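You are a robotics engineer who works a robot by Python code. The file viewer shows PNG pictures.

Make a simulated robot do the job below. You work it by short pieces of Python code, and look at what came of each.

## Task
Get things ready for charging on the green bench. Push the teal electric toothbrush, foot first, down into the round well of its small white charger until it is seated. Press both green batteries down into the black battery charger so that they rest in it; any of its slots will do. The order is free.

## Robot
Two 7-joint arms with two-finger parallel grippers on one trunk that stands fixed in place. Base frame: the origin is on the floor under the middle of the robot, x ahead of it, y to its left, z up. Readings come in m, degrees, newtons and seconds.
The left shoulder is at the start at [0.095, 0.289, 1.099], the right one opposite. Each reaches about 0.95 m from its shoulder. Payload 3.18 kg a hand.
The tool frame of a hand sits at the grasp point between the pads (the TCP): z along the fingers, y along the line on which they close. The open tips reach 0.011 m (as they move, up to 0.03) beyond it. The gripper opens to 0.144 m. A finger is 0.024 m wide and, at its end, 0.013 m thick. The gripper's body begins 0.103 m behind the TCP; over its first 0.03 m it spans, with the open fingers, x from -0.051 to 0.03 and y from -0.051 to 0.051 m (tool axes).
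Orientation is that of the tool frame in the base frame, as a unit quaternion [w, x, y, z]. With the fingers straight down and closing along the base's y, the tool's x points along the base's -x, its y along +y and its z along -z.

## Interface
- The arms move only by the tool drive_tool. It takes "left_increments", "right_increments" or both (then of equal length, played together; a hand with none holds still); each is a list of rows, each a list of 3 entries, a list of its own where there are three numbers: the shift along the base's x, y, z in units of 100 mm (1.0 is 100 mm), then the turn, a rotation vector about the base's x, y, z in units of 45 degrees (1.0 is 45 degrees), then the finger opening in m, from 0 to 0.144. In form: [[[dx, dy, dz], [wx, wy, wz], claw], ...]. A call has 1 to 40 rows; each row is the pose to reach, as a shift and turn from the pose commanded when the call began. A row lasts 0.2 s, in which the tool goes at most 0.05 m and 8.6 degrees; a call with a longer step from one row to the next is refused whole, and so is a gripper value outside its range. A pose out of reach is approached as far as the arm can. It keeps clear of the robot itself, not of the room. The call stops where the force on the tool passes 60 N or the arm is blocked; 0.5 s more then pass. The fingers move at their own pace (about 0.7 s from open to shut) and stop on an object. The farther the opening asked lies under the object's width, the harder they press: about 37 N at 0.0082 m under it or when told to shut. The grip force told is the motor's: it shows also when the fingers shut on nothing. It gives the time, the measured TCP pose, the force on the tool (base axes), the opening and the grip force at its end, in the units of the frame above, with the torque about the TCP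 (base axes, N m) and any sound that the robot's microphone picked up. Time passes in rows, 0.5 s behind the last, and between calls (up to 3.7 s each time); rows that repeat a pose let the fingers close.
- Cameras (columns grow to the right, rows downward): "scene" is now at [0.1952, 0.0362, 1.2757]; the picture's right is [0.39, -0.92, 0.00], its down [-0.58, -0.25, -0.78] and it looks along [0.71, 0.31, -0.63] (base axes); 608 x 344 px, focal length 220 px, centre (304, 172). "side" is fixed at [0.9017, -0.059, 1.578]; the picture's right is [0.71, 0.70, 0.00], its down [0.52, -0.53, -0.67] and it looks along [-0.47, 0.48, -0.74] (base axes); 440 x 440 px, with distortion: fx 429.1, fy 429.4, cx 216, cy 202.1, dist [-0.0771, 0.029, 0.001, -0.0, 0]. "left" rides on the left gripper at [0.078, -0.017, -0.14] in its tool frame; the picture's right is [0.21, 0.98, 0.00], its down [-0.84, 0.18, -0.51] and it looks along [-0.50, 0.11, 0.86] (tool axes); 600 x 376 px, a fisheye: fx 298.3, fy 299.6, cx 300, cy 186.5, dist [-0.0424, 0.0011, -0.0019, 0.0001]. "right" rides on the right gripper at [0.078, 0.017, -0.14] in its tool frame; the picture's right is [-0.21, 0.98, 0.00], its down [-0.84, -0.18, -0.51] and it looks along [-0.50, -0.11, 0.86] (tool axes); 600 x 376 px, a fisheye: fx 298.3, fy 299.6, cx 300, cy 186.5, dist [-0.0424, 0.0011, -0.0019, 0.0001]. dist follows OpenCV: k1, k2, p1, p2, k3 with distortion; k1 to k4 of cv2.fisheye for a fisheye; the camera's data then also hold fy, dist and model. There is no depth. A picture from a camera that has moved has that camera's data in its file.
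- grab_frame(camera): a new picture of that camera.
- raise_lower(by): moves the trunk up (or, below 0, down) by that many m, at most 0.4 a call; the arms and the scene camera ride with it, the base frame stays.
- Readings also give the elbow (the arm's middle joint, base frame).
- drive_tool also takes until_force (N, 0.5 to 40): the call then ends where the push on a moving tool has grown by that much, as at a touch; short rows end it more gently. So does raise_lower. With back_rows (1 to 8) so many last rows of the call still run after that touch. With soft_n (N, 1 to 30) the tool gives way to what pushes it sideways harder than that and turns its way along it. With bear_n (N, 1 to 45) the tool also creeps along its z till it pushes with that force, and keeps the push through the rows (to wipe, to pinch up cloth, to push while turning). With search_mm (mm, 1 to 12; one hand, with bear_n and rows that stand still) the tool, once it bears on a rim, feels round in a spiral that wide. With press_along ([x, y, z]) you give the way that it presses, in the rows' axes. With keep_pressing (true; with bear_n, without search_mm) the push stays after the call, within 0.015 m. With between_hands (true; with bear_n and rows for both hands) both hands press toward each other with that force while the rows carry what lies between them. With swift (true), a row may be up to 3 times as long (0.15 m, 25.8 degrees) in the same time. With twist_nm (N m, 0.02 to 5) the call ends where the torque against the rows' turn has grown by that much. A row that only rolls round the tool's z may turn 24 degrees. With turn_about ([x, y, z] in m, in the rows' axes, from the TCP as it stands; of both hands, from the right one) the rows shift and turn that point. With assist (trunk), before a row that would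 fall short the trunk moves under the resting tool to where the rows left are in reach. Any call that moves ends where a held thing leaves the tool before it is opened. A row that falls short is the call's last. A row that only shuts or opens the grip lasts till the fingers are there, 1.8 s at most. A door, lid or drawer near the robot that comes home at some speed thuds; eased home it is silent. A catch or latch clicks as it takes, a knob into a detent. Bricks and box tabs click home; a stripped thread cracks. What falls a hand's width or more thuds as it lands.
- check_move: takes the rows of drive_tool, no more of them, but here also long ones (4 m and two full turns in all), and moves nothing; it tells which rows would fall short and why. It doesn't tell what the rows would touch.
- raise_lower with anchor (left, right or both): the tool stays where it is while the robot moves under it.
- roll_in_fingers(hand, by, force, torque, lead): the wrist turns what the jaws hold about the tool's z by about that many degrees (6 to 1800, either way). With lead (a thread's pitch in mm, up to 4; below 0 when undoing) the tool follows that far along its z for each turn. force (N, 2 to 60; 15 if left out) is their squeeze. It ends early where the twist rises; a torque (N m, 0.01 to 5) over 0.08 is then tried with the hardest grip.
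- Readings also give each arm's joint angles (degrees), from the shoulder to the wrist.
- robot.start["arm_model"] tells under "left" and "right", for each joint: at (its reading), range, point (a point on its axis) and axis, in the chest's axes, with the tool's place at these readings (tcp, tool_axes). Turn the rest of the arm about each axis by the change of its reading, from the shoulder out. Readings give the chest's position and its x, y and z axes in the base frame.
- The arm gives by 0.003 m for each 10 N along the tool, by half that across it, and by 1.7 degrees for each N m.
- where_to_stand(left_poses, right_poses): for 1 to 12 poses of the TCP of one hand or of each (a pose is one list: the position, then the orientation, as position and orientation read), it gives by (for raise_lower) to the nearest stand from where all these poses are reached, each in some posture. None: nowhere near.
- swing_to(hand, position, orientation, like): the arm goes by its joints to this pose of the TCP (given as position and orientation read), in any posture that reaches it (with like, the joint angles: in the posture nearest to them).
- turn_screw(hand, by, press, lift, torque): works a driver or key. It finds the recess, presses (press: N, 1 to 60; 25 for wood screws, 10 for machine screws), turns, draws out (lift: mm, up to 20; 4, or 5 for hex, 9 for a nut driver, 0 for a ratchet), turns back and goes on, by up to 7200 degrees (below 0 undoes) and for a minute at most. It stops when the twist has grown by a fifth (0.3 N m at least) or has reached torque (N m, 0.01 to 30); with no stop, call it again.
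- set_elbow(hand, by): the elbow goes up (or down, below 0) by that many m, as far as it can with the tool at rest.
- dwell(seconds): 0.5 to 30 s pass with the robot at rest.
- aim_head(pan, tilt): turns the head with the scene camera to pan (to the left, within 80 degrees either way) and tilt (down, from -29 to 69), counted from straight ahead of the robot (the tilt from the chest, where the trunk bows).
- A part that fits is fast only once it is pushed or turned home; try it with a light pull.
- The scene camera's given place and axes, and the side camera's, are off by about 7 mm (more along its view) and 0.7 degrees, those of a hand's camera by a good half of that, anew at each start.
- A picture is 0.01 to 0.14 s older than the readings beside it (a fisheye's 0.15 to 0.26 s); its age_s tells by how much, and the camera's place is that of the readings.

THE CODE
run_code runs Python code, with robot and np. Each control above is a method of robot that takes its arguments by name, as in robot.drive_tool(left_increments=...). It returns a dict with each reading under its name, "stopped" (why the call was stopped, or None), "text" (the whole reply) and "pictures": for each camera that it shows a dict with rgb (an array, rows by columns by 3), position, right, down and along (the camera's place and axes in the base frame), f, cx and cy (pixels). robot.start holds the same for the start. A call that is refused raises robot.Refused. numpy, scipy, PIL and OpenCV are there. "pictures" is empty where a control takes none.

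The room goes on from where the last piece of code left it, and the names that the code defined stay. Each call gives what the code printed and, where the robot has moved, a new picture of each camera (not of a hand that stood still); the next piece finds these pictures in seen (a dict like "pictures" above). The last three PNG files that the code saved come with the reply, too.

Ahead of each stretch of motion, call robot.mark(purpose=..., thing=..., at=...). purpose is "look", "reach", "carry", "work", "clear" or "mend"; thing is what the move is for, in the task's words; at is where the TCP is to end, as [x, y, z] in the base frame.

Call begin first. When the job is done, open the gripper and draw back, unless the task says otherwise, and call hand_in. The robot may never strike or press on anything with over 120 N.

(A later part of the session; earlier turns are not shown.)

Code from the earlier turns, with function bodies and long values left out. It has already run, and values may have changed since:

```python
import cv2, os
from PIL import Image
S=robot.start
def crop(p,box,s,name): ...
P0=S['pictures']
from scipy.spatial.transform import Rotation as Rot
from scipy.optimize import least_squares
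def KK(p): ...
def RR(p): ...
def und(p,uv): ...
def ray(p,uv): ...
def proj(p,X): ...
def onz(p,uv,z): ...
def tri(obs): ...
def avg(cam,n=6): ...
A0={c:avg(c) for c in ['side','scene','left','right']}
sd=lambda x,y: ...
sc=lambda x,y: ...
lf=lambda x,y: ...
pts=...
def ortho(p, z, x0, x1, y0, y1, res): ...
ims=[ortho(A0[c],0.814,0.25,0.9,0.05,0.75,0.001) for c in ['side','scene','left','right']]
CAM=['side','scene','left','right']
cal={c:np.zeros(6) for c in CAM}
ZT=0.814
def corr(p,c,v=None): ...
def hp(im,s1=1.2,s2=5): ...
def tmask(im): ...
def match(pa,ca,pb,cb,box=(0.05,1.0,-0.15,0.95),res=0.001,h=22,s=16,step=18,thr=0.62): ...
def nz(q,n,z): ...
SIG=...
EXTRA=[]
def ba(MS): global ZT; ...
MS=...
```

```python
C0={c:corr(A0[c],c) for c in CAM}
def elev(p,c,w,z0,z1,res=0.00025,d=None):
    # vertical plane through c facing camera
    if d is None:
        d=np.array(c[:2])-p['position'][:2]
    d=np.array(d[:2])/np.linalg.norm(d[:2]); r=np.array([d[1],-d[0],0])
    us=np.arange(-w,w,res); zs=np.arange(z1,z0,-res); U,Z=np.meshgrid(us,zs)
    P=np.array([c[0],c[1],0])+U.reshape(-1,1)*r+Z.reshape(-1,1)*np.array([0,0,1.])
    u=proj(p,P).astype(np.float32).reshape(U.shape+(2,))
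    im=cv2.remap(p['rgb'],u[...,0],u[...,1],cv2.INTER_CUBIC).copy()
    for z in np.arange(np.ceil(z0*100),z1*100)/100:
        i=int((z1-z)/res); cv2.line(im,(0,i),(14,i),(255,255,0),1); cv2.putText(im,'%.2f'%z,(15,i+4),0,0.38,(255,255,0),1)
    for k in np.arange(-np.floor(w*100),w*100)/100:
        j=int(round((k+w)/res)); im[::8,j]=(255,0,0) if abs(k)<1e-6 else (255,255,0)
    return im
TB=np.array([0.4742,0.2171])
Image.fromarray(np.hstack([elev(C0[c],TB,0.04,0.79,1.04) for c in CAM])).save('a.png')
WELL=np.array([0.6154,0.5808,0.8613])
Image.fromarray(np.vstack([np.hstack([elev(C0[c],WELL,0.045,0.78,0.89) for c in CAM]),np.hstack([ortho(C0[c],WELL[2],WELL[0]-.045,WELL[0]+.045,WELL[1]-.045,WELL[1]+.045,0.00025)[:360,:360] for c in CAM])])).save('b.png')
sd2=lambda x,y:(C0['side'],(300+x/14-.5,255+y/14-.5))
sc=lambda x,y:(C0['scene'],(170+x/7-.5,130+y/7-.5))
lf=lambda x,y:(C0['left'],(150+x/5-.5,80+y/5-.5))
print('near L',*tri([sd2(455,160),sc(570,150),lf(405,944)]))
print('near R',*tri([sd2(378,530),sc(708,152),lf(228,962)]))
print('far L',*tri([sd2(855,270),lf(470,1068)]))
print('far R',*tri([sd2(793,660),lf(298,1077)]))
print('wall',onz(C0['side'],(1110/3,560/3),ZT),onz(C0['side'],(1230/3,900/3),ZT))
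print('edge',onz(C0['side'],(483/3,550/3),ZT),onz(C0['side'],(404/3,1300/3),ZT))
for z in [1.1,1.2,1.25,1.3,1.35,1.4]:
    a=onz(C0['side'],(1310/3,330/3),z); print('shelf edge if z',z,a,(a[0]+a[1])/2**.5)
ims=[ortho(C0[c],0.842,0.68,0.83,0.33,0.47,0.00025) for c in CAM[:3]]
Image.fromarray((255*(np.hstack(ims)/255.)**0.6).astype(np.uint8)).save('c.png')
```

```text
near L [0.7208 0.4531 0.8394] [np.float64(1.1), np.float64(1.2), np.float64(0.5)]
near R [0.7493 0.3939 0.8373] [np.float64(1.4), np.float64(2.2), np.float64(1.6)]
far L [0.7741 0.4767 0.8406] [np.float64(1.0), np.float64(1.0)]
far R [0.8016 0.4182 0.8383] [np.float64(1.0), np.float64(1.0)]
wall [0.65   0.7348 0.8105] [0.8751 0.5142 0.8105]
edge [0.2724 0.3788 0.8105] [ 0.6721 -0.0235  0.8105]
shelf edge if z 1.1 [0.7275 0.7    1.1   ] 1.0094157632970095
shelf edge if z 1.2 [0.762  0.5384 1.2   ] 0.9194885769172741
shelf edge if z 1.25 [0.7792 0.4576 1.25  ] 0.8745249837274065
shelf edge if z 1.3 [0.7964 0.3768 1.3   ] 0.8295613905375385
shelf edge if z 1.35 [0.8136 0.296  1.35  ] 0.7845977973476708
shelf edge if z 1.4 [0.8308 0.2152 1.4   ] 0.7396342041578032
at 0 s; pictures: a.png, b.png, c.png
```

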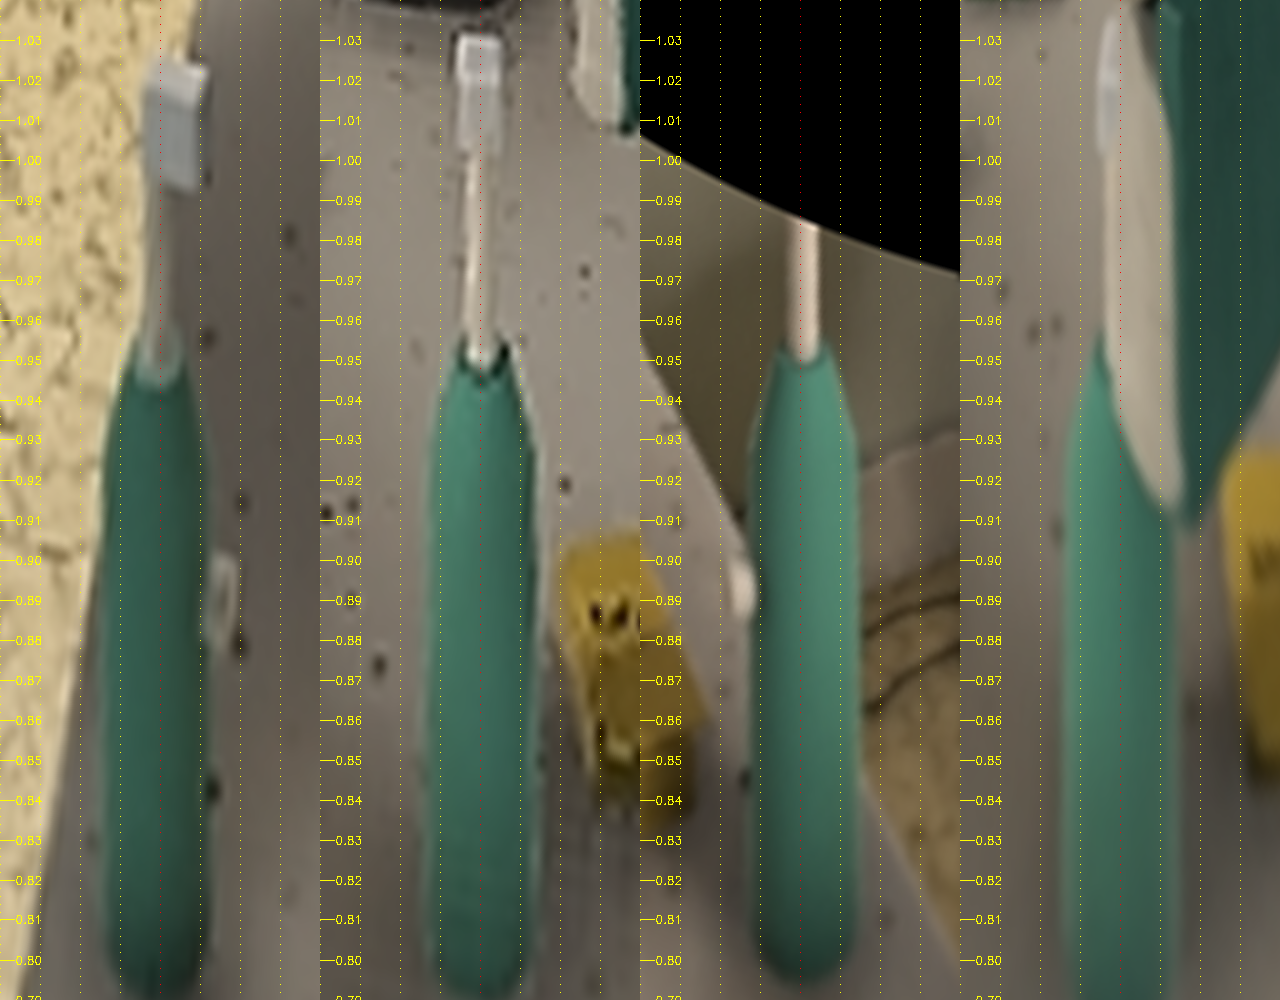

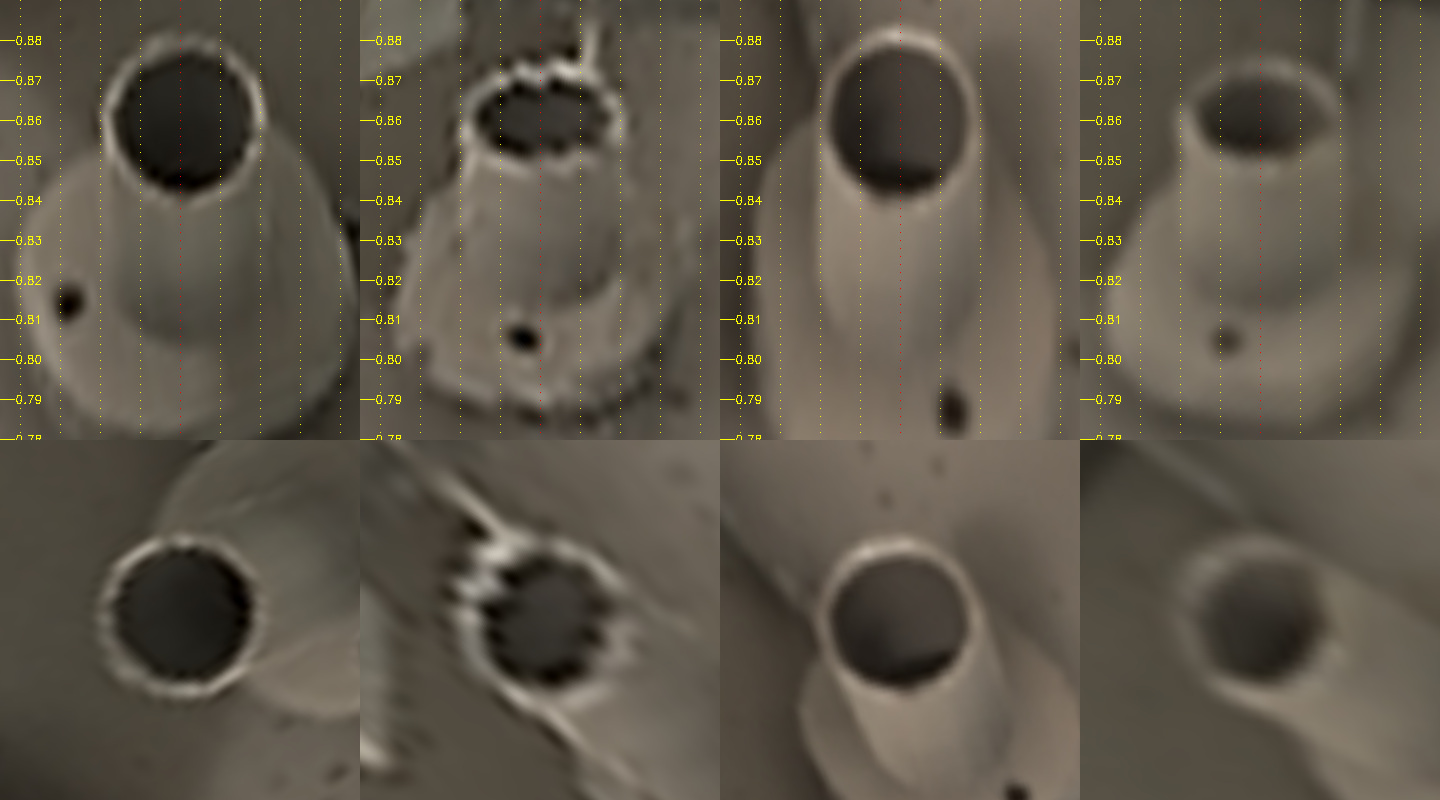

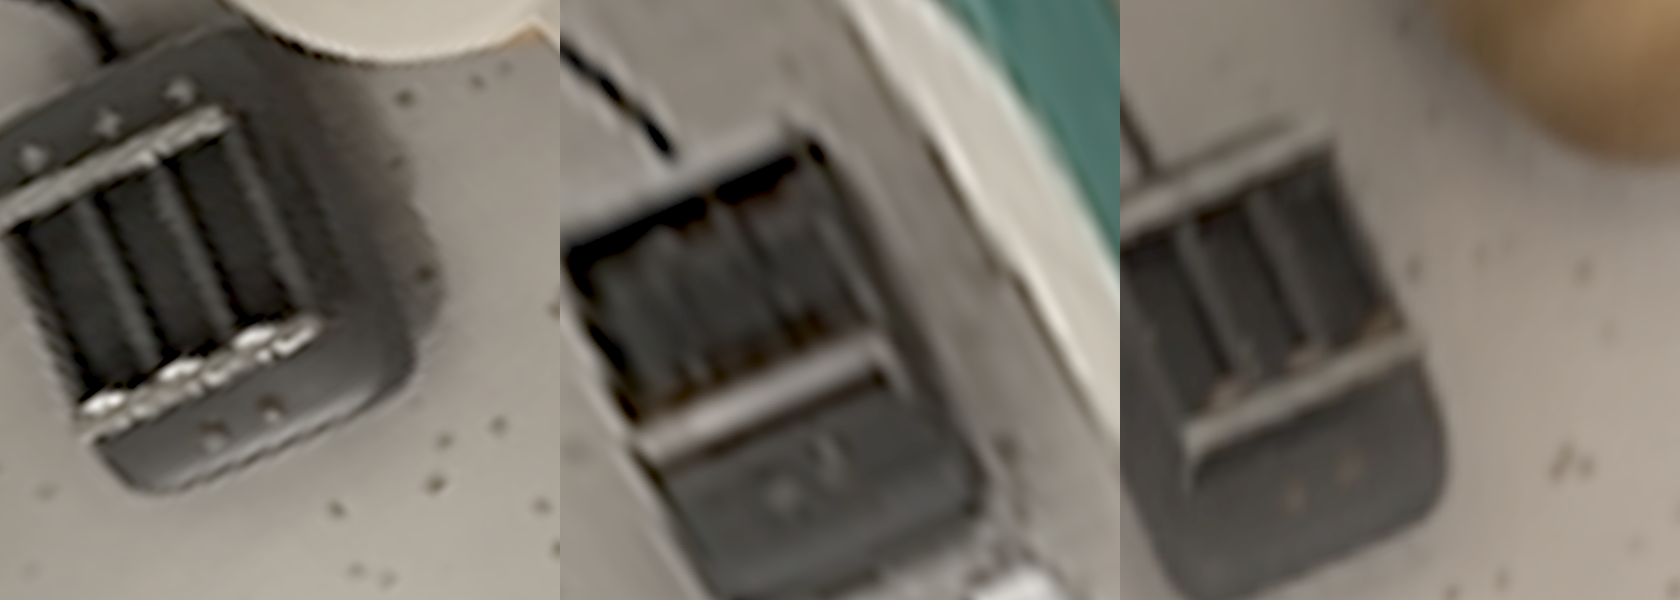

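```python
def Rq(q): return Rot.from_quat([q[1],q[2],q[3],q[0]])
def qR(R): q=R.as_quat(); return [q[3],q[0],q[1],q[2]]
DOWN=Rot.from_quat([0,1,0,0])
def ori(az,tilt=0): return Rot.from_euler('z',az,degrees=True)*Rot.from_euler('y',-tilt,degrees=True)*DOWN
print(ori(20,35).as_matrix())
cmd={h:[np.array(S[h+'_position']),Rq(S[h+'_orientation']),0.144] for h in ['left','right']}
def row(h,p,R,g):
    return [list(map(float,(np.array(p)-cmd[h][0])*10)),list(map(float,(R*cmd[h][1].inv()).as_rotvec(degrees=True)/45)),float(g)]
B1=np.array([0.5104,0.3877]);B2=np.array([0.593,0.4148]);CH=np.array([0.7615,0.4355])
ps=[([*B1,0.845],ori(-45)),([*B2,0.845],ori(-46)),([0.770,0.417,0.865],ori(24.5)),([0.753,0.454,0.865],ori(24.5)),([0.468,0.215,0.92],ori(20,35)),([0.61,0.577,0.99],ori(35,35)),([0.61,0.577,0.935],ori(35,35))]
print(robot.where_to_stand(left_poses=[list(map(float,list(p)+qR(R))) for p,R in ps])['text'])
up=lambda pr,d:(np.array(pr[0])+[0,0,d],pr[1])
seq=[up(ps[0],.06),ps[0],up(ps[0],.06),up(ps[2],.04),ps[2],up(ps[2],.04),up(ps[1],.06),ps[1],up(ps[1],.06),up(ps[3],.04),ps[3],up(ps[3],.06)]
print(robot.check_move(left_increments=[row('left',p,R,0.04) for p,R in seq])['text'])
```

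```text
[[-0.7698 -0.342   0.539 ]
 [-0.2802  0.9397  0.1962]
 [-0.5736 -0.     -0.8192]]
by: None
every row is in reach
at 0 s; pictures: scene, side
```

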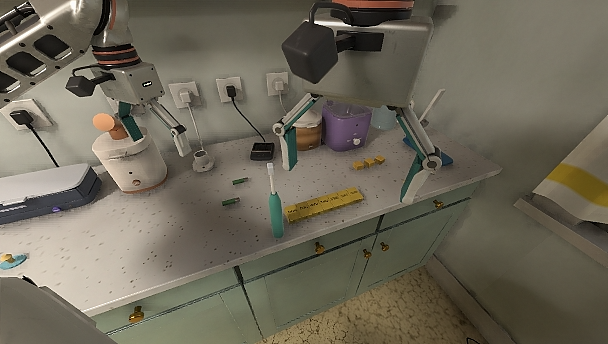

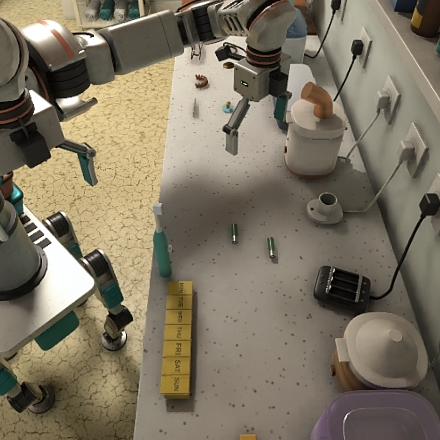

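```python
def wts(p,R,h='left'): return robot.where_to_stand(**{h+'_poses':[list(map(float,list(p)+qR(R)))]})['text']
for p,R in ps: print(p,wts(p,R))
for az in [-60,-30,0,15,35]:
    for t in [25,35,50]:
        print(az,t,wts([0.470,0.216,0.922],ori(az,t)),'|',wts([0.612,0.578,0.94],ori(az+20,t)))
print('right',wts([0.470,0.216,0.915],ori(45,70),'right'),wts([0.612,0.578,0.94],ori(60,75),'right'))
```

```text
[np.float64(0.5104), np.float64(0.3877), 0.845] by: 0.0
[np.float64(0.593), np.float64(0.4148), 0.845] by: 0.0
[0.77, 0.417, 0.865] by: -0.1
[0.753, 0.454, 0.865] by: -0.1
[0.468, 0.215, 0.92] by: 0.1
[0.61, 0.577, 0.99] by: 0.0
[0.61, 0.577, 0.935] by: 0.0
-60 25 by: 0.0 | by: 0.0
-60 35 by: 0.0 | by: 0.0
-60 50 by: 0.0 | by: 0.0
-30 25 by: 0.0 | by: 0.0
-30 35 by: 0.1 | by: 0.0
-30 50 by: 0.1 | by: 0.0
0 25 by: 0.0 | by: 0.0
0 35 by: 0.1 | by: 0.0
0 50 by: None | by: 0.0
15 25 by: 0.0 | by: 0.0
15 35 by: 0.1 | by: 0.0
15 50 by: 0.1 | by: 0.0
35 25 by: -0.1 | by: 0.0
35 35 by: None | by: 0.0
35 50 by: 0.1 | by: 0.0
right by: 0.0 by: None
at 0 s; pictures: scene, side
```

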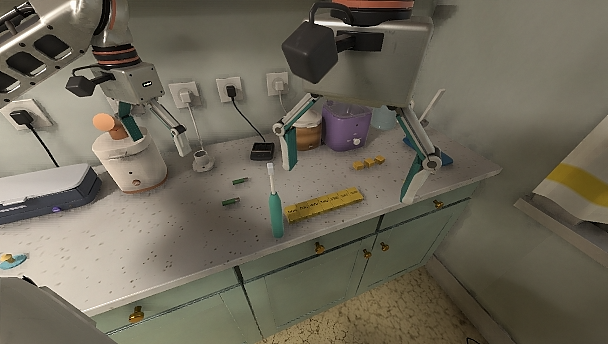

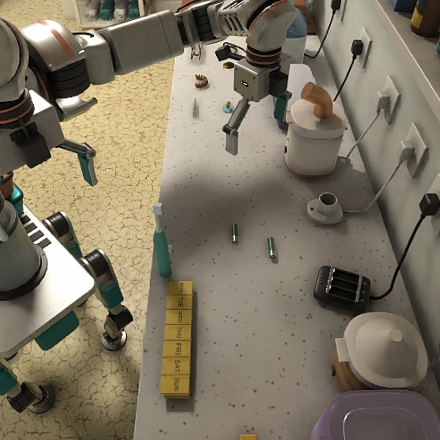

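```python
def chk(seq,rs=None):
    kw=dict(left_increments=[row('left',p,R,0.04) for p,R in seq])
    if rs is not None: kw['right_increments']=[row('right',cmd['right'][0]+rs,cmd['right'][1],0.144) for _ in seq]
    return robot.check_move(**kw)['text']
def tbseq(az,t,az2):
    R=ori(az,t); z=R.as_matrix()[:,2]; g=np.array([*TB,0.912])-0.012*z
    R2=ori(az2,t); z2=R2.as_matrix()[:,2]; w=np.array([*WELL[:2],0.928])-0.012*z2
    return [(g-0.06*z+[0,0.12,0],R),(g-0.07*z,R),(g,R),(g+[0,0,.07],R),(w+[0,0,.06],R2),(w,R2)]
for az in [-10,0,10,20]:
    for t in [22,30]:
        for rs in [None,np.array([-0.0,-0.22,0])]:
            print(az,t,rs,chk(seq+tbseq(az,t,35),rs))
```

```text
-10 22 None every row is in reach
-10 22 [-0.   -0.22  0.  ] every row is in reach
-10 30 None left hand would fall short: row 13, 14, 15, 16 (row 13: joint 4 at its end (1 is at the shoulder); short by 0.024 m and 3.0 degrees; another posture of the arm reaches the last pose; with assist the robot looks for a place from which the rows are in reach)
-10 30 [-0.   -0.22  0.  ] left hand would fall short: row 13, 14, 15, 16 (row 13: joint 4 at its end (1 is at the shoulder); short by 0.024 m and 3.0 degrees; another posture of the arm reaches the last pose; with assist the robot looks for a place from which the rows are in reach)
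0 22 None every row is in reach
0 22 [-0.   -0.22  0.  ] every row is in reach
0 30 None left hand would fall short: row 13, 14, 15, 16 (row 13: joint 4 at its end (1 is at the shoulder); short by 0.031 m and 4.0 degrees; another posture of the arm reaches the last pose; with assist the robot looks for a place from which the rows are in reach)
0 30 [-0.   -0.22  0.  ] left hand would fall short: row 13, 14, 15, 16 (row 13: joint 4 at its end (1 is at the shoulder); short by 0.031 m and 4.0 degrees; another posture of the arm reaches the last pose; with assist the robot looks for a place from which the rows are in reach)
10 22 None every row is in reach
10 22 [-0.   -0.22  0.  ] every row is in reach
10 30 None left hand would fall short: row 13, 14, 15, 16 (row 13: joint 4 at its end (1 is at the shoulder); short by 0.032 m and 3.0 degrees; another posture of the arm reaches the last pose; with assist the robot looks for a place from which the rows are in reach)
10 30 [-0.   -0.22  0.  ] left hand would fall short: row 13, 14, 15, 16 (row 13: joint 4 at its end (1 is at the shoulder); short by 0.032 m and 3.0 degrees; another posture of the arm reaches the last pose; with assist the robot looks for a place from which the rows are in reach)
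20 22 None left hand would fall short: row 16 (row 16: the arm would meet the other arm; short by 0.055 m and 0.0 degrees; another posture of the arm reaches the last pose; with assist the robot looks for a place from which the rows are in reach)
20 22 [-0.   -0.22  0.  ] every row is in reach
20 30 None left hand would fall short: row 13, 14, 15 (row 13: joint 4 at its end (1 is at the shoulder); short by 0.028 m and 3.0 degrees; another posture of the arm reaches the last pose; with assist the robot looks for a place from which the rows are in reach)
20 30 [-0.   -0.22  0.  ] left hand would fall short: row 13, 14, 15 (row 13: joint 4 at its end (1 is at the shoulder); short by 0.028 m and 3.0 degrees; another posture of the arm reaches the last pose; with assist the robot looks for a place from which the rows are in reach)
at 0 s; pictures: scene, side
```

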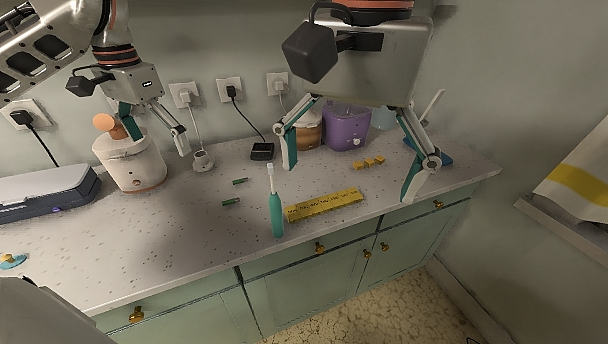

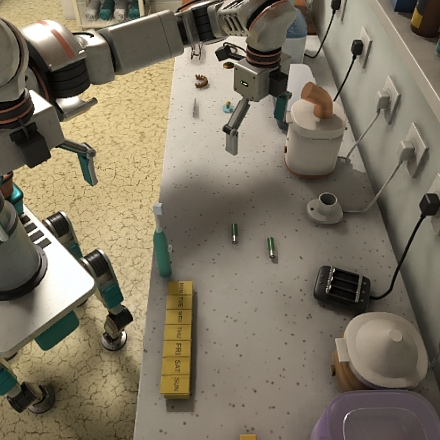

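```python
from scipy.spatial.transform import Slerp
from scipy.interpolate import PchipInterpolator
def path(h,wps,v=0.04,w=7.5,n=None):
    # wps: list of (pos,R,grip); smooth, eased path from the commanded pose
    W=[tuple(cmd[h])]+[(np.array(p,float),R,g) for p,R,g in wps]
    s=np.r_[0,np.cumsum([max(np.linalg.norm(b[0]-a[0])/v,np.degrees((b[1]*a[1].inv()).magnitude())/w,1e-3) for a,b in zip(W,W[1:])])]
    fp=PchipInterpolator(s,[a[0] for a in W]); fr=Slerp(s,Rot.concatenate([a[1] for a in W])); 
    n=n or max(1,int(np.ceil(s[-1]*1.25)))
    while True:
        t=np.arange(n+1)/n; e=np.clip((0.5*t+0.5*(3*t*t-2*t**3))*s[-1],0,s[-1])
        P=fp(e);Rs=fr(e);G=np.interp(e,s,[a[2] for a in W])
        if np.linalg.norm(np.diff(P,axis=0),axis=1).max()<0.049 and np.degrees((Rs[1:]*Rs[:-1].inv()).magnitude()).max()<8.4: break
        n+=1
    return [(P[i],Rs[i],G[i]) for i in range(1,n+1)]
LOG=[]
def show(r,h='left'):
    R=Rq(r[h+'_orientation']).as_matrix()
    print('stopped:',r['stopped'],'| pos',r[h+'_position'],'az %.2f'%np.degrees(np.arctan2(-R[0,1],R[1,1])),'z',R[:,2],'F',r[h+'_ft_force'],'T',r[h+'_torque'],'w',r[h+'_gripper_width'],'gf',r[h+'_grasp_force'],'q',r[h+'_joint angles'],'elbow',r[h+'_elbow'],'chest',r['chest position'])
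def go(L=None,Rr=None,**kw):
    global last
    if L: kw['left_increments']=[row('left',*a) for a in L]
    if Rr: kw['right_increments']=[row('right',*a) for a in Rr]
    r=robot.drive_tool(**kw); last=r; LOG.append(r)
    for h,X in (('left',L),('right',Rr)):
        if X:
            cmd[h]=list(X[-1]) if not r['stopped'] else [np.array(r[h+'_position']),Rq(r[h+'_orientation']),X[-1][2]]
            show(r,h)
    return r
robot.mark(purpose='reach',thing='first green battery',at=[0.5104,0.3877,0.842])
L=path('left',[([*B1,0.885],ori(-45),0.04)])
L=[(p,R,max(0.04,0.144-0.03*(i+1))) for i,(p,R,g) in enumerate(L)]
r=go(L); print(r['text'])
```

```text
stopped: None | pos [0.51, 0.3896, 0.8846] az -44.92 z [-0.0029  0.0034 -1.    ] F [-0.3, 0.1, 0.5] T [0.01, 0.02, -0.01] w 0.0404 gf 0.1 q [84.0, 65.5, -62.0, 115.0, 135.0, -130.2, 49.6] elbow [0.2656, 0.6066, 1.0571] chest [0.0742, -0.0006, 1.1052]
t: 2.2
left_position: [0.51, 0.3896, 0.8846]
left_orientation: [-0.002, 0.382, 0.924, 0.001]
left_ft_force: [-0.3, 0.1, 0.5]
left_torque: [0.01, 0.02, -0.01]
left_gripper_width: 0.0404
left_grasp_force: 0.1
left_joint angles: [84.0, 65.5, -62.0, 115.0, 135.0, -130.2, 49.6]
left_elbow: [0.2656, 0.6066, 1.0571]
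right_position: [0.4133, 0.0645, 1.0962]
right_orientation: [0.0, 0.001, 1.0, -0.001]
right_ft_force: [-0.2, 0.0, -0.1]
right_torque: [0.01, -0.02, 0.0]
right_gripper_width: 0.1436
right_grasp_force: 0.1
right_joint angles: [135.1, 2.0, -84.7, 90.8, -96.0, 116.8, -127.1]
right_elbow: [0.3998, -0.2697, 1.3006]
left joints allow a turn about the tool's z of: [240.0, -130.0]
trunk travel left (down, up): [-0.183, 0.187]
chest position: [0.0742, -0.0006, 1.1052]
chest axes: [[0.9772, 0.0, -0.2122], [0.0, 1.0, 0.0], [0.2122, 0.0, 0.9772]]
head pan, tilt: [23.2, 39.1]
at 2 s; pictures: scene, left, side
```

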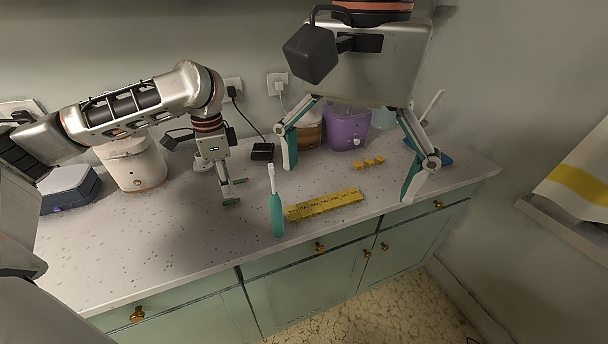

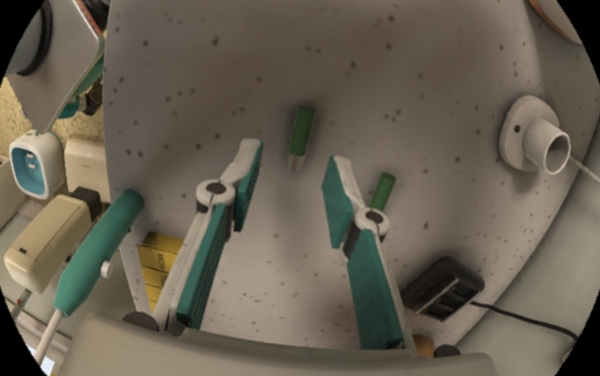

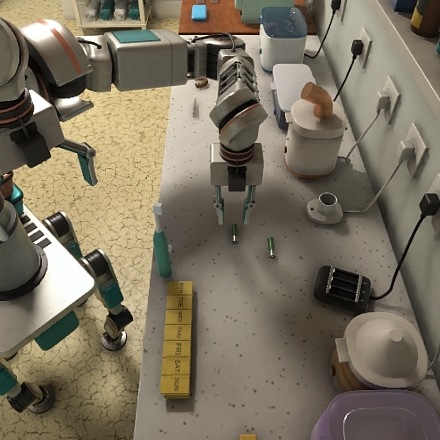

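```python
def snap(cams=('left',),n=5):
    d={c:avg(c,n) for c in cams}; r=robot.grab_frame(camera='left')
    return d,r
A1,r1=snap(('left','side'))
print(r1['text'])
print({k:v for k,v in A1['left'].items() if k!='rgb'}, seen['left']['position'], r['pictures'].keys())
MS+= [m for m in [match(A1['left'],'left',A0['left'],'left',s=10),match(A1['left'],'left',A0['side'],'side',s=10)] if m]
ba(MS)
crop(A1['left'],(190,90,410,260),6,'a.png')
crop(A0['left'],(70,120,510,300),3.5,'b.png')
crop(A1['side'],(200,170,290,270),10,'c.png')
```

```text
taken
{'position': array([0.443 , 0.431 , 1.0242]), 'right': array([ 0.5446,  0.8387, -0.0008]), 'down': array([ 0.7246, -0.4699,  0.5041]), 'along': array([ 0.4225, -0.2751, -0.8637]), 'f': 298.3, 'cx': 300.0, 'cy': 186.5, 'fy': 299.6, 'dist': array([-0.0424,  0.0011, -0.0019,  0.0001]), 'model': 'fisheye', 'age_s': 0.222} [0.443  0.431  1.0242] dict_keys([])
side [-7.3762  1.0767 -2.8923] [-0.3427  0.1509  0.0609]
scene [  8.5495   0.795  -11.2693] [-0.5464  0.3471 -0.0912]
left [ 2.1863 -4.7475  0.323 ] [-0.1661  0.2248 -0.0489]
right [ 0.142  -0.1164 -3.6314] [ 0.389  -0.0349 -0.2258]
ZT 0.8017471063869576 +- 0.0022595398897511817
side left 240 0.23 [ 0.01 -0.  ]
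side scene 353 0.52 [-0.02  0.  ]
side right 290 0.28 [-0.08 -0.01]
left right 246 0.29 [0.04 0.02]
left scene 232 0.57 [0.03 0.01]
scene right 325 0.43 [-0.02 -0.02]
left left 93 0.54 [0.23 0.03]
left side 130 0.61 [-0.11 -0.05]
at 2 s; pictures: a.png, b.png, c.png
```

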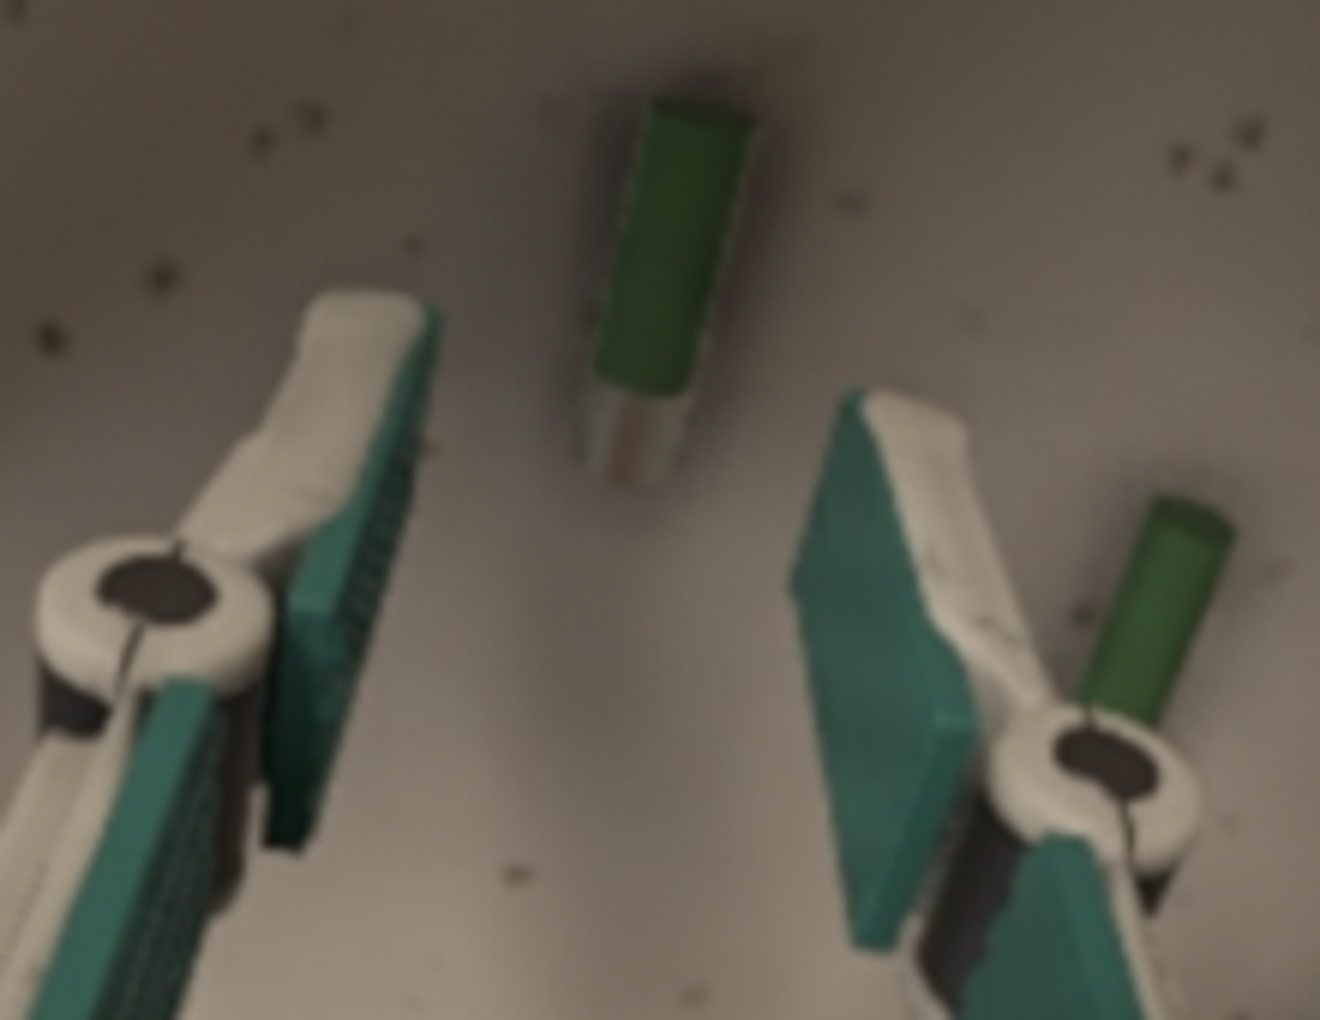

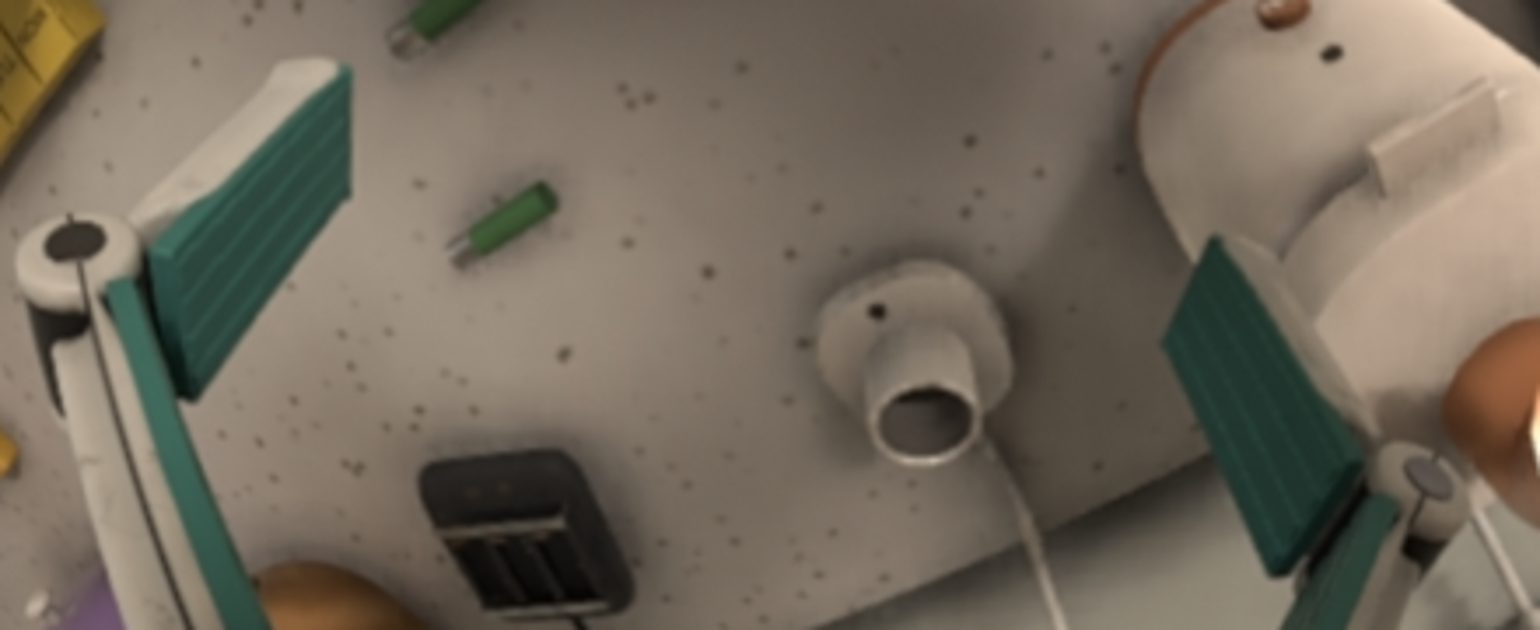

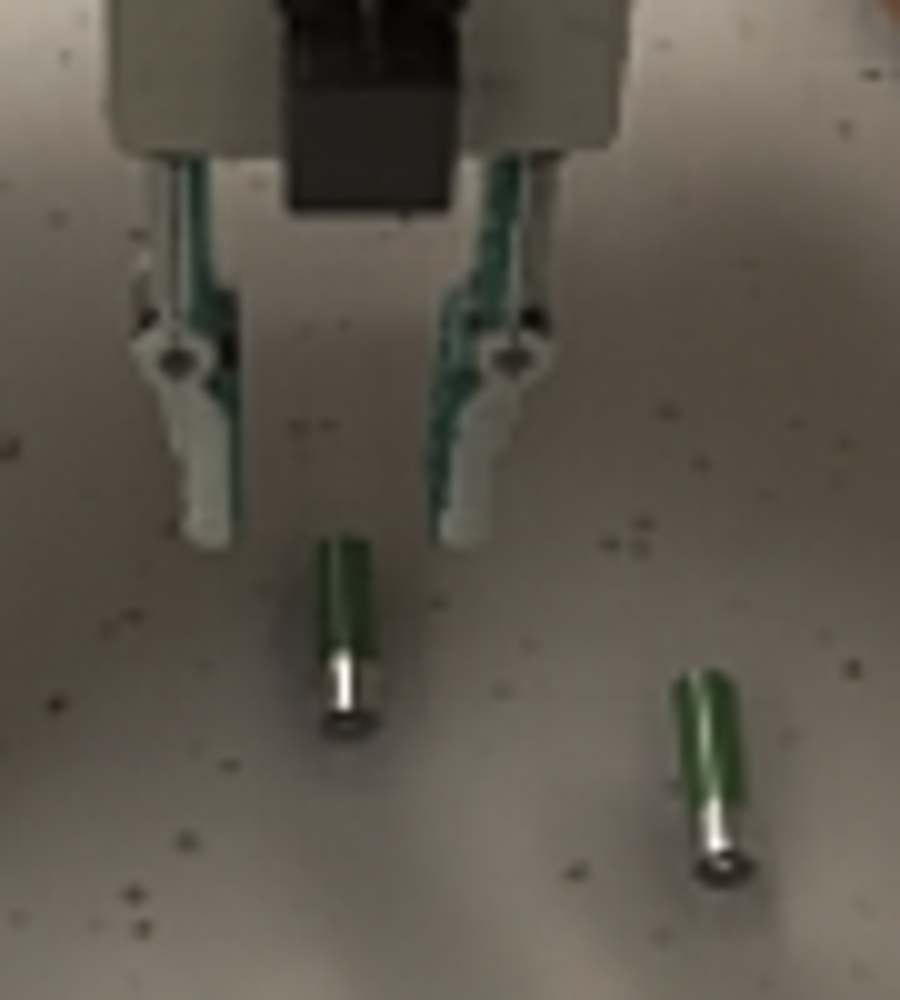

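```python
# pictures get ids; each hand picture has its own small pose error (reading noise)
PE={}   # id -> 6-vector (base axes, about the TCP)
def tag(p,name,r,h='left'):
    p['id']=name; p['tcp']=np.array(r[h+'_position']); p['Rt']=Rq(r[h+'_orientation']).as_matrix(); PE.setdefault(name,np.zeros(6))
tag(A0['left'],'L0',S); tag(A0['right'],'R0',S,'right'); tag(A1['left'],'L1',last)
def corr(p,c,v=None,pe=None):
    v=cal[c] if v is None else v; pe=PE if pe is None else pe
    R=RR(p); U,_,Vt=np.linalg.svd(R); R=U@Vt
    q=dict(p); pos=np.array(p['position'])+R@v[:3]; R2=R@Rot.from_rotvec(v[3:]).as_matrix()
    if 'id' in p:
        e=pe[p['id']]; D=Rot.from_rotvec(e[3:]).as_matrix()
        pos=p['tcp']+e[:3]+D@(pos-p['tcp']); R2=D@R2; q['tcp']=p['tcp']+e[:3]; q['Rt']=D@p['Rt']
    q['position']=pos; q['right'],q['down'],q['along']=R2.T; return q
for p in (A0['left'],A1['left']): print(p['Rt'].T@(p['position']-p['tcp']),(p['Rt'].T@RR(p)).T.ravel())
def px(x0,y0,s,*a): return np.array(a,float).reshape(-1,2)/s+[x0-.5,y0-.5]
def T2W(q,X): return q['tcp']+np.array(X,float).reshape(-1,3)@q['Rt'].T
GP=np.array([0.029,0.012,0.035,-0.02,0.012,0.0,0.011]) # ztip(40), xh,yh,zh(40), half width, gap offset, ztip(open)
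def fing(cs,z,pe,g):
    zt,xh,yh,zh,hw,go_,z0=g
    q0=corr(A0['left'],'left',cs['left'],pe); q1=corr(A1['left'],'left',cs['left'],pe); qs=corr(A0['side'],'side',cs['side'],pe)
    a=.072+go_; b=.0202+go_; d=z0-zt
    r=[(proj(q0,T2W(q0,[[hw,-a,z0],[-hw,-a,z0],[hw,a,z0],[-hw,a,z0],[xh,-yh-.0518,zh+d],[xh,yh+.0518,zh+d]]))-px(70,120,3.5,350,66,351,195,1213,236,1162,343,76,241,1429,478)).ravel()/0.7,
       (proj(q1,T2W(q1,[[hw,-b,zt],[hw,b,zt],[-hw,b,zt],[xh,-yh,zh],[xh,yh,zh]]))-px(190,90,6,441,305,845,392,787,585,157,588,1106,763)).ravel()/0.6,
       (proj(qs,T2W(q1,[[-hw,-b,zt],[-hw,b,zt],[-xh,-yh,zh],[-xh,yh,zh]]))-px(200,170,10,240,543,431,543,177,360,513,358)).ravel()/0.4,
       [(hw-.012)/.0005,go_/.0005,(z0-.011)/.0007,(zt-.0295)/.002]]
    return np.concatenate(r)
EXTRA=[fing]
def ba(MS,verbose=True):
    global ZT,GP
    ids=list(PE)
    def un(x): return {c:x[6*i:6*i+6] for i,c in enumerate(CAM)},x[24],{k:x[32+6*i:38+6*i] for i,k in enumerate(ids)},x[25:32]
    def f(x):
        cs,z,pe,g=un(x); r=[cs[c]/SIG[c] for c in CAM]+[pe[k]/[.0005,.0005,.0005,.002,.002,.002] for k in ids]
        for pa,ca,pb,cb,na,nb in MS:
            e=(nz(corr(pa,ca,cs[ca],pe),na,z)-nz(corr(pb,cb,cs[cb],pe),nb,z))[:,:2]/0.001
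            n=np.linalg.norm(e,axis=1,keepdims=True)+1e-9
            r.append((e/n*np.sqrt(np.log1p(n**2))).ravel())
        for h in EXTRA: r.append(np.atleast_1d(h(cs,z,pe,g)))
        return np.concatenate(r)
    s=least_squares(f,np.r_[np.concatenate([cal[c] for c in CAM]),ZT,GP,np.concatenate([PE[k] for k in ids])],x_scale=0.005)
    cs,ZT,pe,GP=un(s.x); cal.update(cs); PE.update(pe)
    for c in CAM: print(c,cal[c][:3]*1000,np.degrees(cal[c][3:]))
    for k in ids: print(k,PE[k][:3]*1000,np.degrees(PE[k][3:]))
    print('ZT',ZT,'+-',np.sqrt(np.linalg.inv(s.jac.T@s.jac)[24,24]),'GP',GP)
    for pa,ca,pb,cb,na,nb in MS:
        e=(nz(corr(pa,ca),na,ZT)-nz(corr(pb,cb),nb,ZT))[:,:2]*1000; print(pa.get('id',ca),pb.get('id',cb),len(e),np.median(np.linalg.norm(e,axis=1)).round(2),end='; ')
    print()
ba(MS); print(fing(cal,ZT,PE,GP).round(1))
def retri():
    out={}
    for k,v in pts.items():
        out[k],e=tri([(corr(A0[c],c),uv) for (p,uv),c in zip(v,CAM)]); print(k,out[k],max(e))
    return out
X=retri()
def flat(q,c,az,hl,hw,res=0.0001,gam=0.7,grid=0.005):
    # level plane through c; picture up = az direction
    u=np.array([np.cos(np.radians(az)),np.sin(np.radians(az)),0]); v=np.array([-u[1],u[0],0])
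    Vv,Uu=np.meshgrid(np.linspace(hw,-hw,int(round(2*hw/res))+1),np.linspace(hl,-hl,int(round(2*hl/res))+1))
    P=np.array(c)+Uu.reshape(-1,1)*u+Vv.reshape(-1,1)*v
    uv=proj(q,P).astype(np.float32).reshape(Uu.shape+(2,))
    im=cv2.remap(q['rgb'].astype(np.float32),uv[...,0],uv[...,1],cv2.INTER_CUBIC); im=(255*np.clip(im/255.,0,1)**gam).astype(np.uint8)
    if grid:
        for k in range(-30,31):
            j=int(round((hw+k*grid)/res)); i=int(round((hl+k*grid)/res)); col=(255,0,0) if k==0 else (255,255,0)
            if 0<=j<im.shape[1]: im[::10,j]=col
            if 0<=i<im.shape[0]: im[i,::10]=col
    return im
c1=(X['b1-']+X['b1+'])/2; c1[2]=ZT+.00725; print(c1)
Image.fromarray(np.hstack([flat(q,c1,-45,.04,.02) for q in (corr(A1['left'],'left'),corr(A0['left'],'left'),corr(A0['side'],'side'))])).save('a.png')
```

```text
[ 0.079  -0.0166 -0.1394] [ 0.2098  0.9777 -0.0007 -0.8423  0.1804 -0.508  -0.4965  0.1071  0.8614]
[ 0.0773 -0.018  -0.1393] [ 0.2066  0.9784  0.002  -0.8426  0.1791 -0.5078 -0.4973  0.1033  0.8615]
side [-5.1804  1.5217  5.0528] [-0.3162  0.2091  0.0876]
scene [ 4.9633  0.2026 -4.9585] [-0.5567  0.3746 -0.0453]
left [ 4.8526 -3.5614  3.1431] [-0.0275  0.1292 -0.0997]
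right [ 5.2021 -0.6896 -0.1413] [ 0.3569 -0.0294 -0.1517]
L0 [ 0.981  -0.7122 -0.4584] [ 0.118  -0.0674 -0.0757]
R0 [ 0.0137  0.1449 -0.008 ] [-0.0226  0.0604  0.0081]
L1 [-0.9609  0.6536  0.4799] [ 0.1233 -0.0992  0.1901]
ZT 0.8015962995583076 +- 0.0010123037858628225 GP [ 0.0284  0.0134  0.0342 -0.0329  0.0118  0.0004  0.0109]
side L0 240 0.22; side scene 353 0.52; side R0 290 0.26; L0 R0 246 0.28; L0 scene 232 0.54; scene R0 325 0.43; L1 L0 93 0.24; L1 side 130 0.27; 
[-1.6  1.4 -2.3  0.4 -5.  -0.7 -4.4  0.4 -2.9  0.7 -4.5  0.1  2.3  0.5
  3.  -1.5  3.2 -0.   2.  -0.1  3.3 -1.   1.2 -0.5  1.4 -1.2  1.3 -0.2
  1.1 -0.8 -0.5  0.9 -0.2 -0.5]
well [0.6184 0.5886 0.8532] 0.4
led [0.5966 0.5669 0.8183] 0.4
b1- [0.4942 0.4099 0.8093] 1.4
b1+ [0.5289 0.3749 0.8093] 0.5
b2- [0.5783 0.4377 0.8089] 1.3
b2+ [0.6128 0.4019 0.8104] 0.6
brush top [0.4794 0.2219 1.0163] 0.8
neck [0.4746 0.219  0.9444] 0.7
[0.5115 0.3924 0.8088]
at 2 s; pictures: a.png
```

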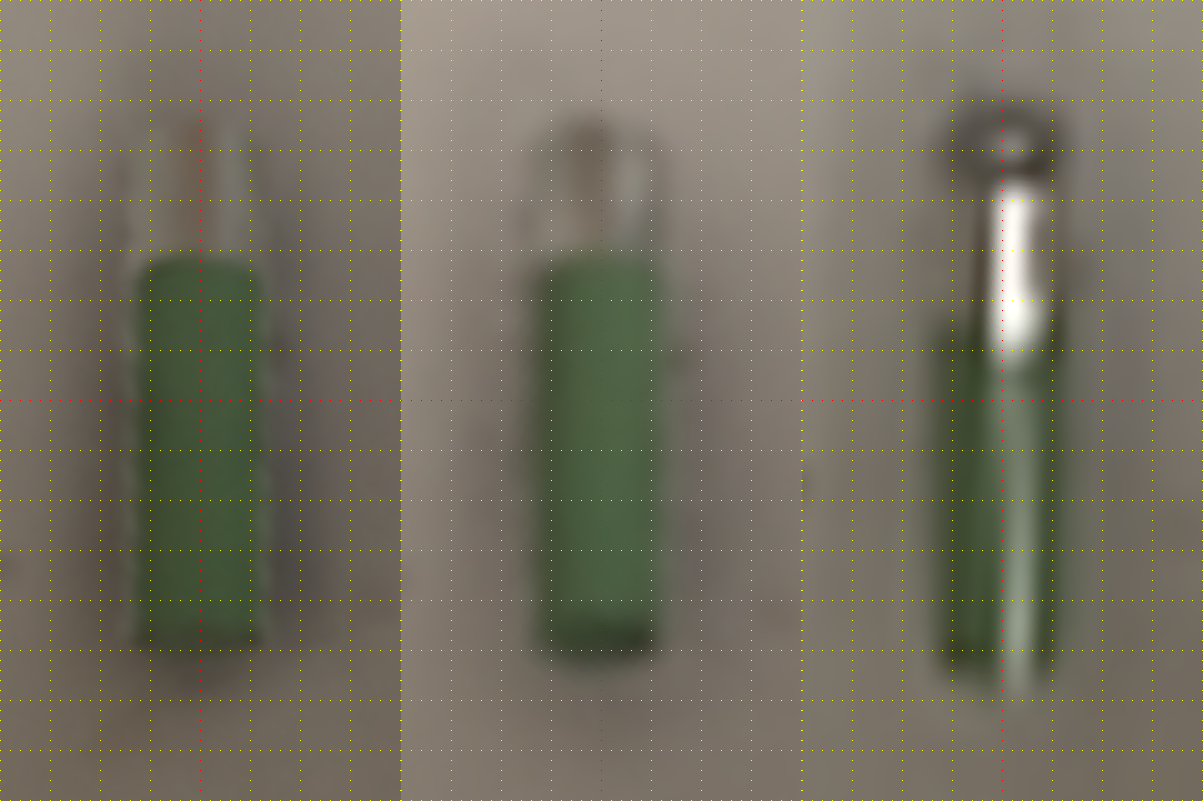

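```python
s12,c12=np.sin(np.radians(12)),np.cos(np.radians(12)); st=0.5079; ct=np.sqrt(1-st*st)
MR=np.array([[s12,c12,0],[-ct*c12,ct*s12,-st],[-st*c12,st*s12,ct]]).T; MP=np.array([0.0782,-0.0167,-0.1396])
def tagc(p,name):
    U,_,Vt=np.linalg.svd(RR(p)); p['id']=name; p['Rt']=U@Vt@MR.T; p['tcp']=p['position']-p['Rt']@MP; PE[name]=np.zeros(6)
    print(name,p['tcp'],'az',np.degrees(np.arctan2(-p['Rt'][0,1],p['Rt'][1,1])),p['Rt'][:,2])
tagc(A0['left'],'L0'); tagc(A1['left'],'L1')
ba(MS); print(fing(cal,ZT,PE,GP).round(1))
X=retri()
c1=(X['b1-']+X['b1+'])/2; c1[2]=ZT+.00725; print(c1)
Image.fromarray(np.hstack([flat(q,c1,-45,.04,.02) for q in (corr(A1['left'],'left'),corr(A0['left'],'left'),corr(A0['side'],'side'))])).save('a.png')
q=corr(A1['left'],'left'); print('in tool',q['Rt'].T@(c1-q['tcp']))
C0={c:corr(A0[c],c) for c in CAM}
cs_=[tri([sd2(455,160),sc(570,150),lf(405,944)])[0],tri([sd2(378,530),sc(708,152),lf(228,962)])[0],tri([sd2(855,270),lf(470,1068)])[0],tri([sd2(793,660),lf(298,1077)])[0]]
CH=np.mean(cs_,0); print(CH)
Image.fromarray(np.hstack([flat(q,CH,24.5,.06,.045,res=.00018,gam=.55,grid=0.01) for q in (corr(A1['left'],'left'),C0['left'],C0['side'])])).save('b.png')
im=(255*(A1['left']['rgb']/255.)**.55).astype(np.uint8); crop(im,(390,245,500,335),11,'c.png')
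```

```text
L0 [0.4617 0.5059 1.0077] az 0.1107274514173382 [-0.0001 -0.0013 -1.    ]
L1 [0.5095 0.3878 0.8843] az -44.993576776608485 [-0.0041  0.0017 -1.    ]
side [-4.7295  3.5063  2.2324] [-0.3103  0.128  -0.0217]
scene [ 8.0036  1.2043 -5.8156] [-0.5586  0.2626 -0.1315]
left [ 3.2756 -4.1848  3.9057] [-0.0582  0.3164 -0.2168]
right [ 2.7274 -0.0964  0.6825] [ 0.3582  0.025  -0.255 ]
L0 [ 0.3451 -0.5375 -0.2468] [ 0.0127 -0.0526 -0.1334]
R0 [ 0.0193  0.0734 -0.0105] [-0.0145  0.0613  0.0317]
L1 [-0.3531  0.5945  0.2817] [ 0.0427 -0.0117  0.1261]
ZT 0.7995775558835525 +- 0.0010114827052842036 GP [ 0.0299  0.0127  0.0347 -0.0305  0.0118  0.0005  0.0107]
side L0 240 0.22; side scene 353 0.53; side R0 290 0.27; L0 R0 246 0.28; L0 scene 232 0.55; scene R0 325 0.43; L1 L0 93 0.23; L1 side 130 0.27; 
[ 0.6  0.2 -0.4 -0.2 -0.7 -0.9 -0.4  0.3 -0.8  0.3 -0.4 -0.2  0.4  1.
  0.5 -0.8  0.7  0.3  0.1  0.3 -0.2 -0.4  0.3 -0.1  0.5 -0.5  0.2  0.3
  0.7  0.3 -0.4  0.9 -0.5  0.2]
well [0.6185 0.5884 0.8514] 0.4
led [0.5967 0.5666 0.8163] 0.4
b1- [0.4943 0.4087 0.8073] 1.4
b1+ [0.5293 0.3737 0.8073] 0.5
b2- [0.5787 0.4368 0.8069] 1.4
b2+ [0.6134 0.4011 0.8085] 0.6
brush top [0.48   0.22   1.0151] 0.8
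neck [0.4751 0.2171 0.9429] 0.7
[0.5118 0.3912 0.8068]
in tool [-0.0002  0.004   0.0777]
[0.7679 0.4405 0.8286]
at 2 s; pictures: a.png, b.png, c.png
```

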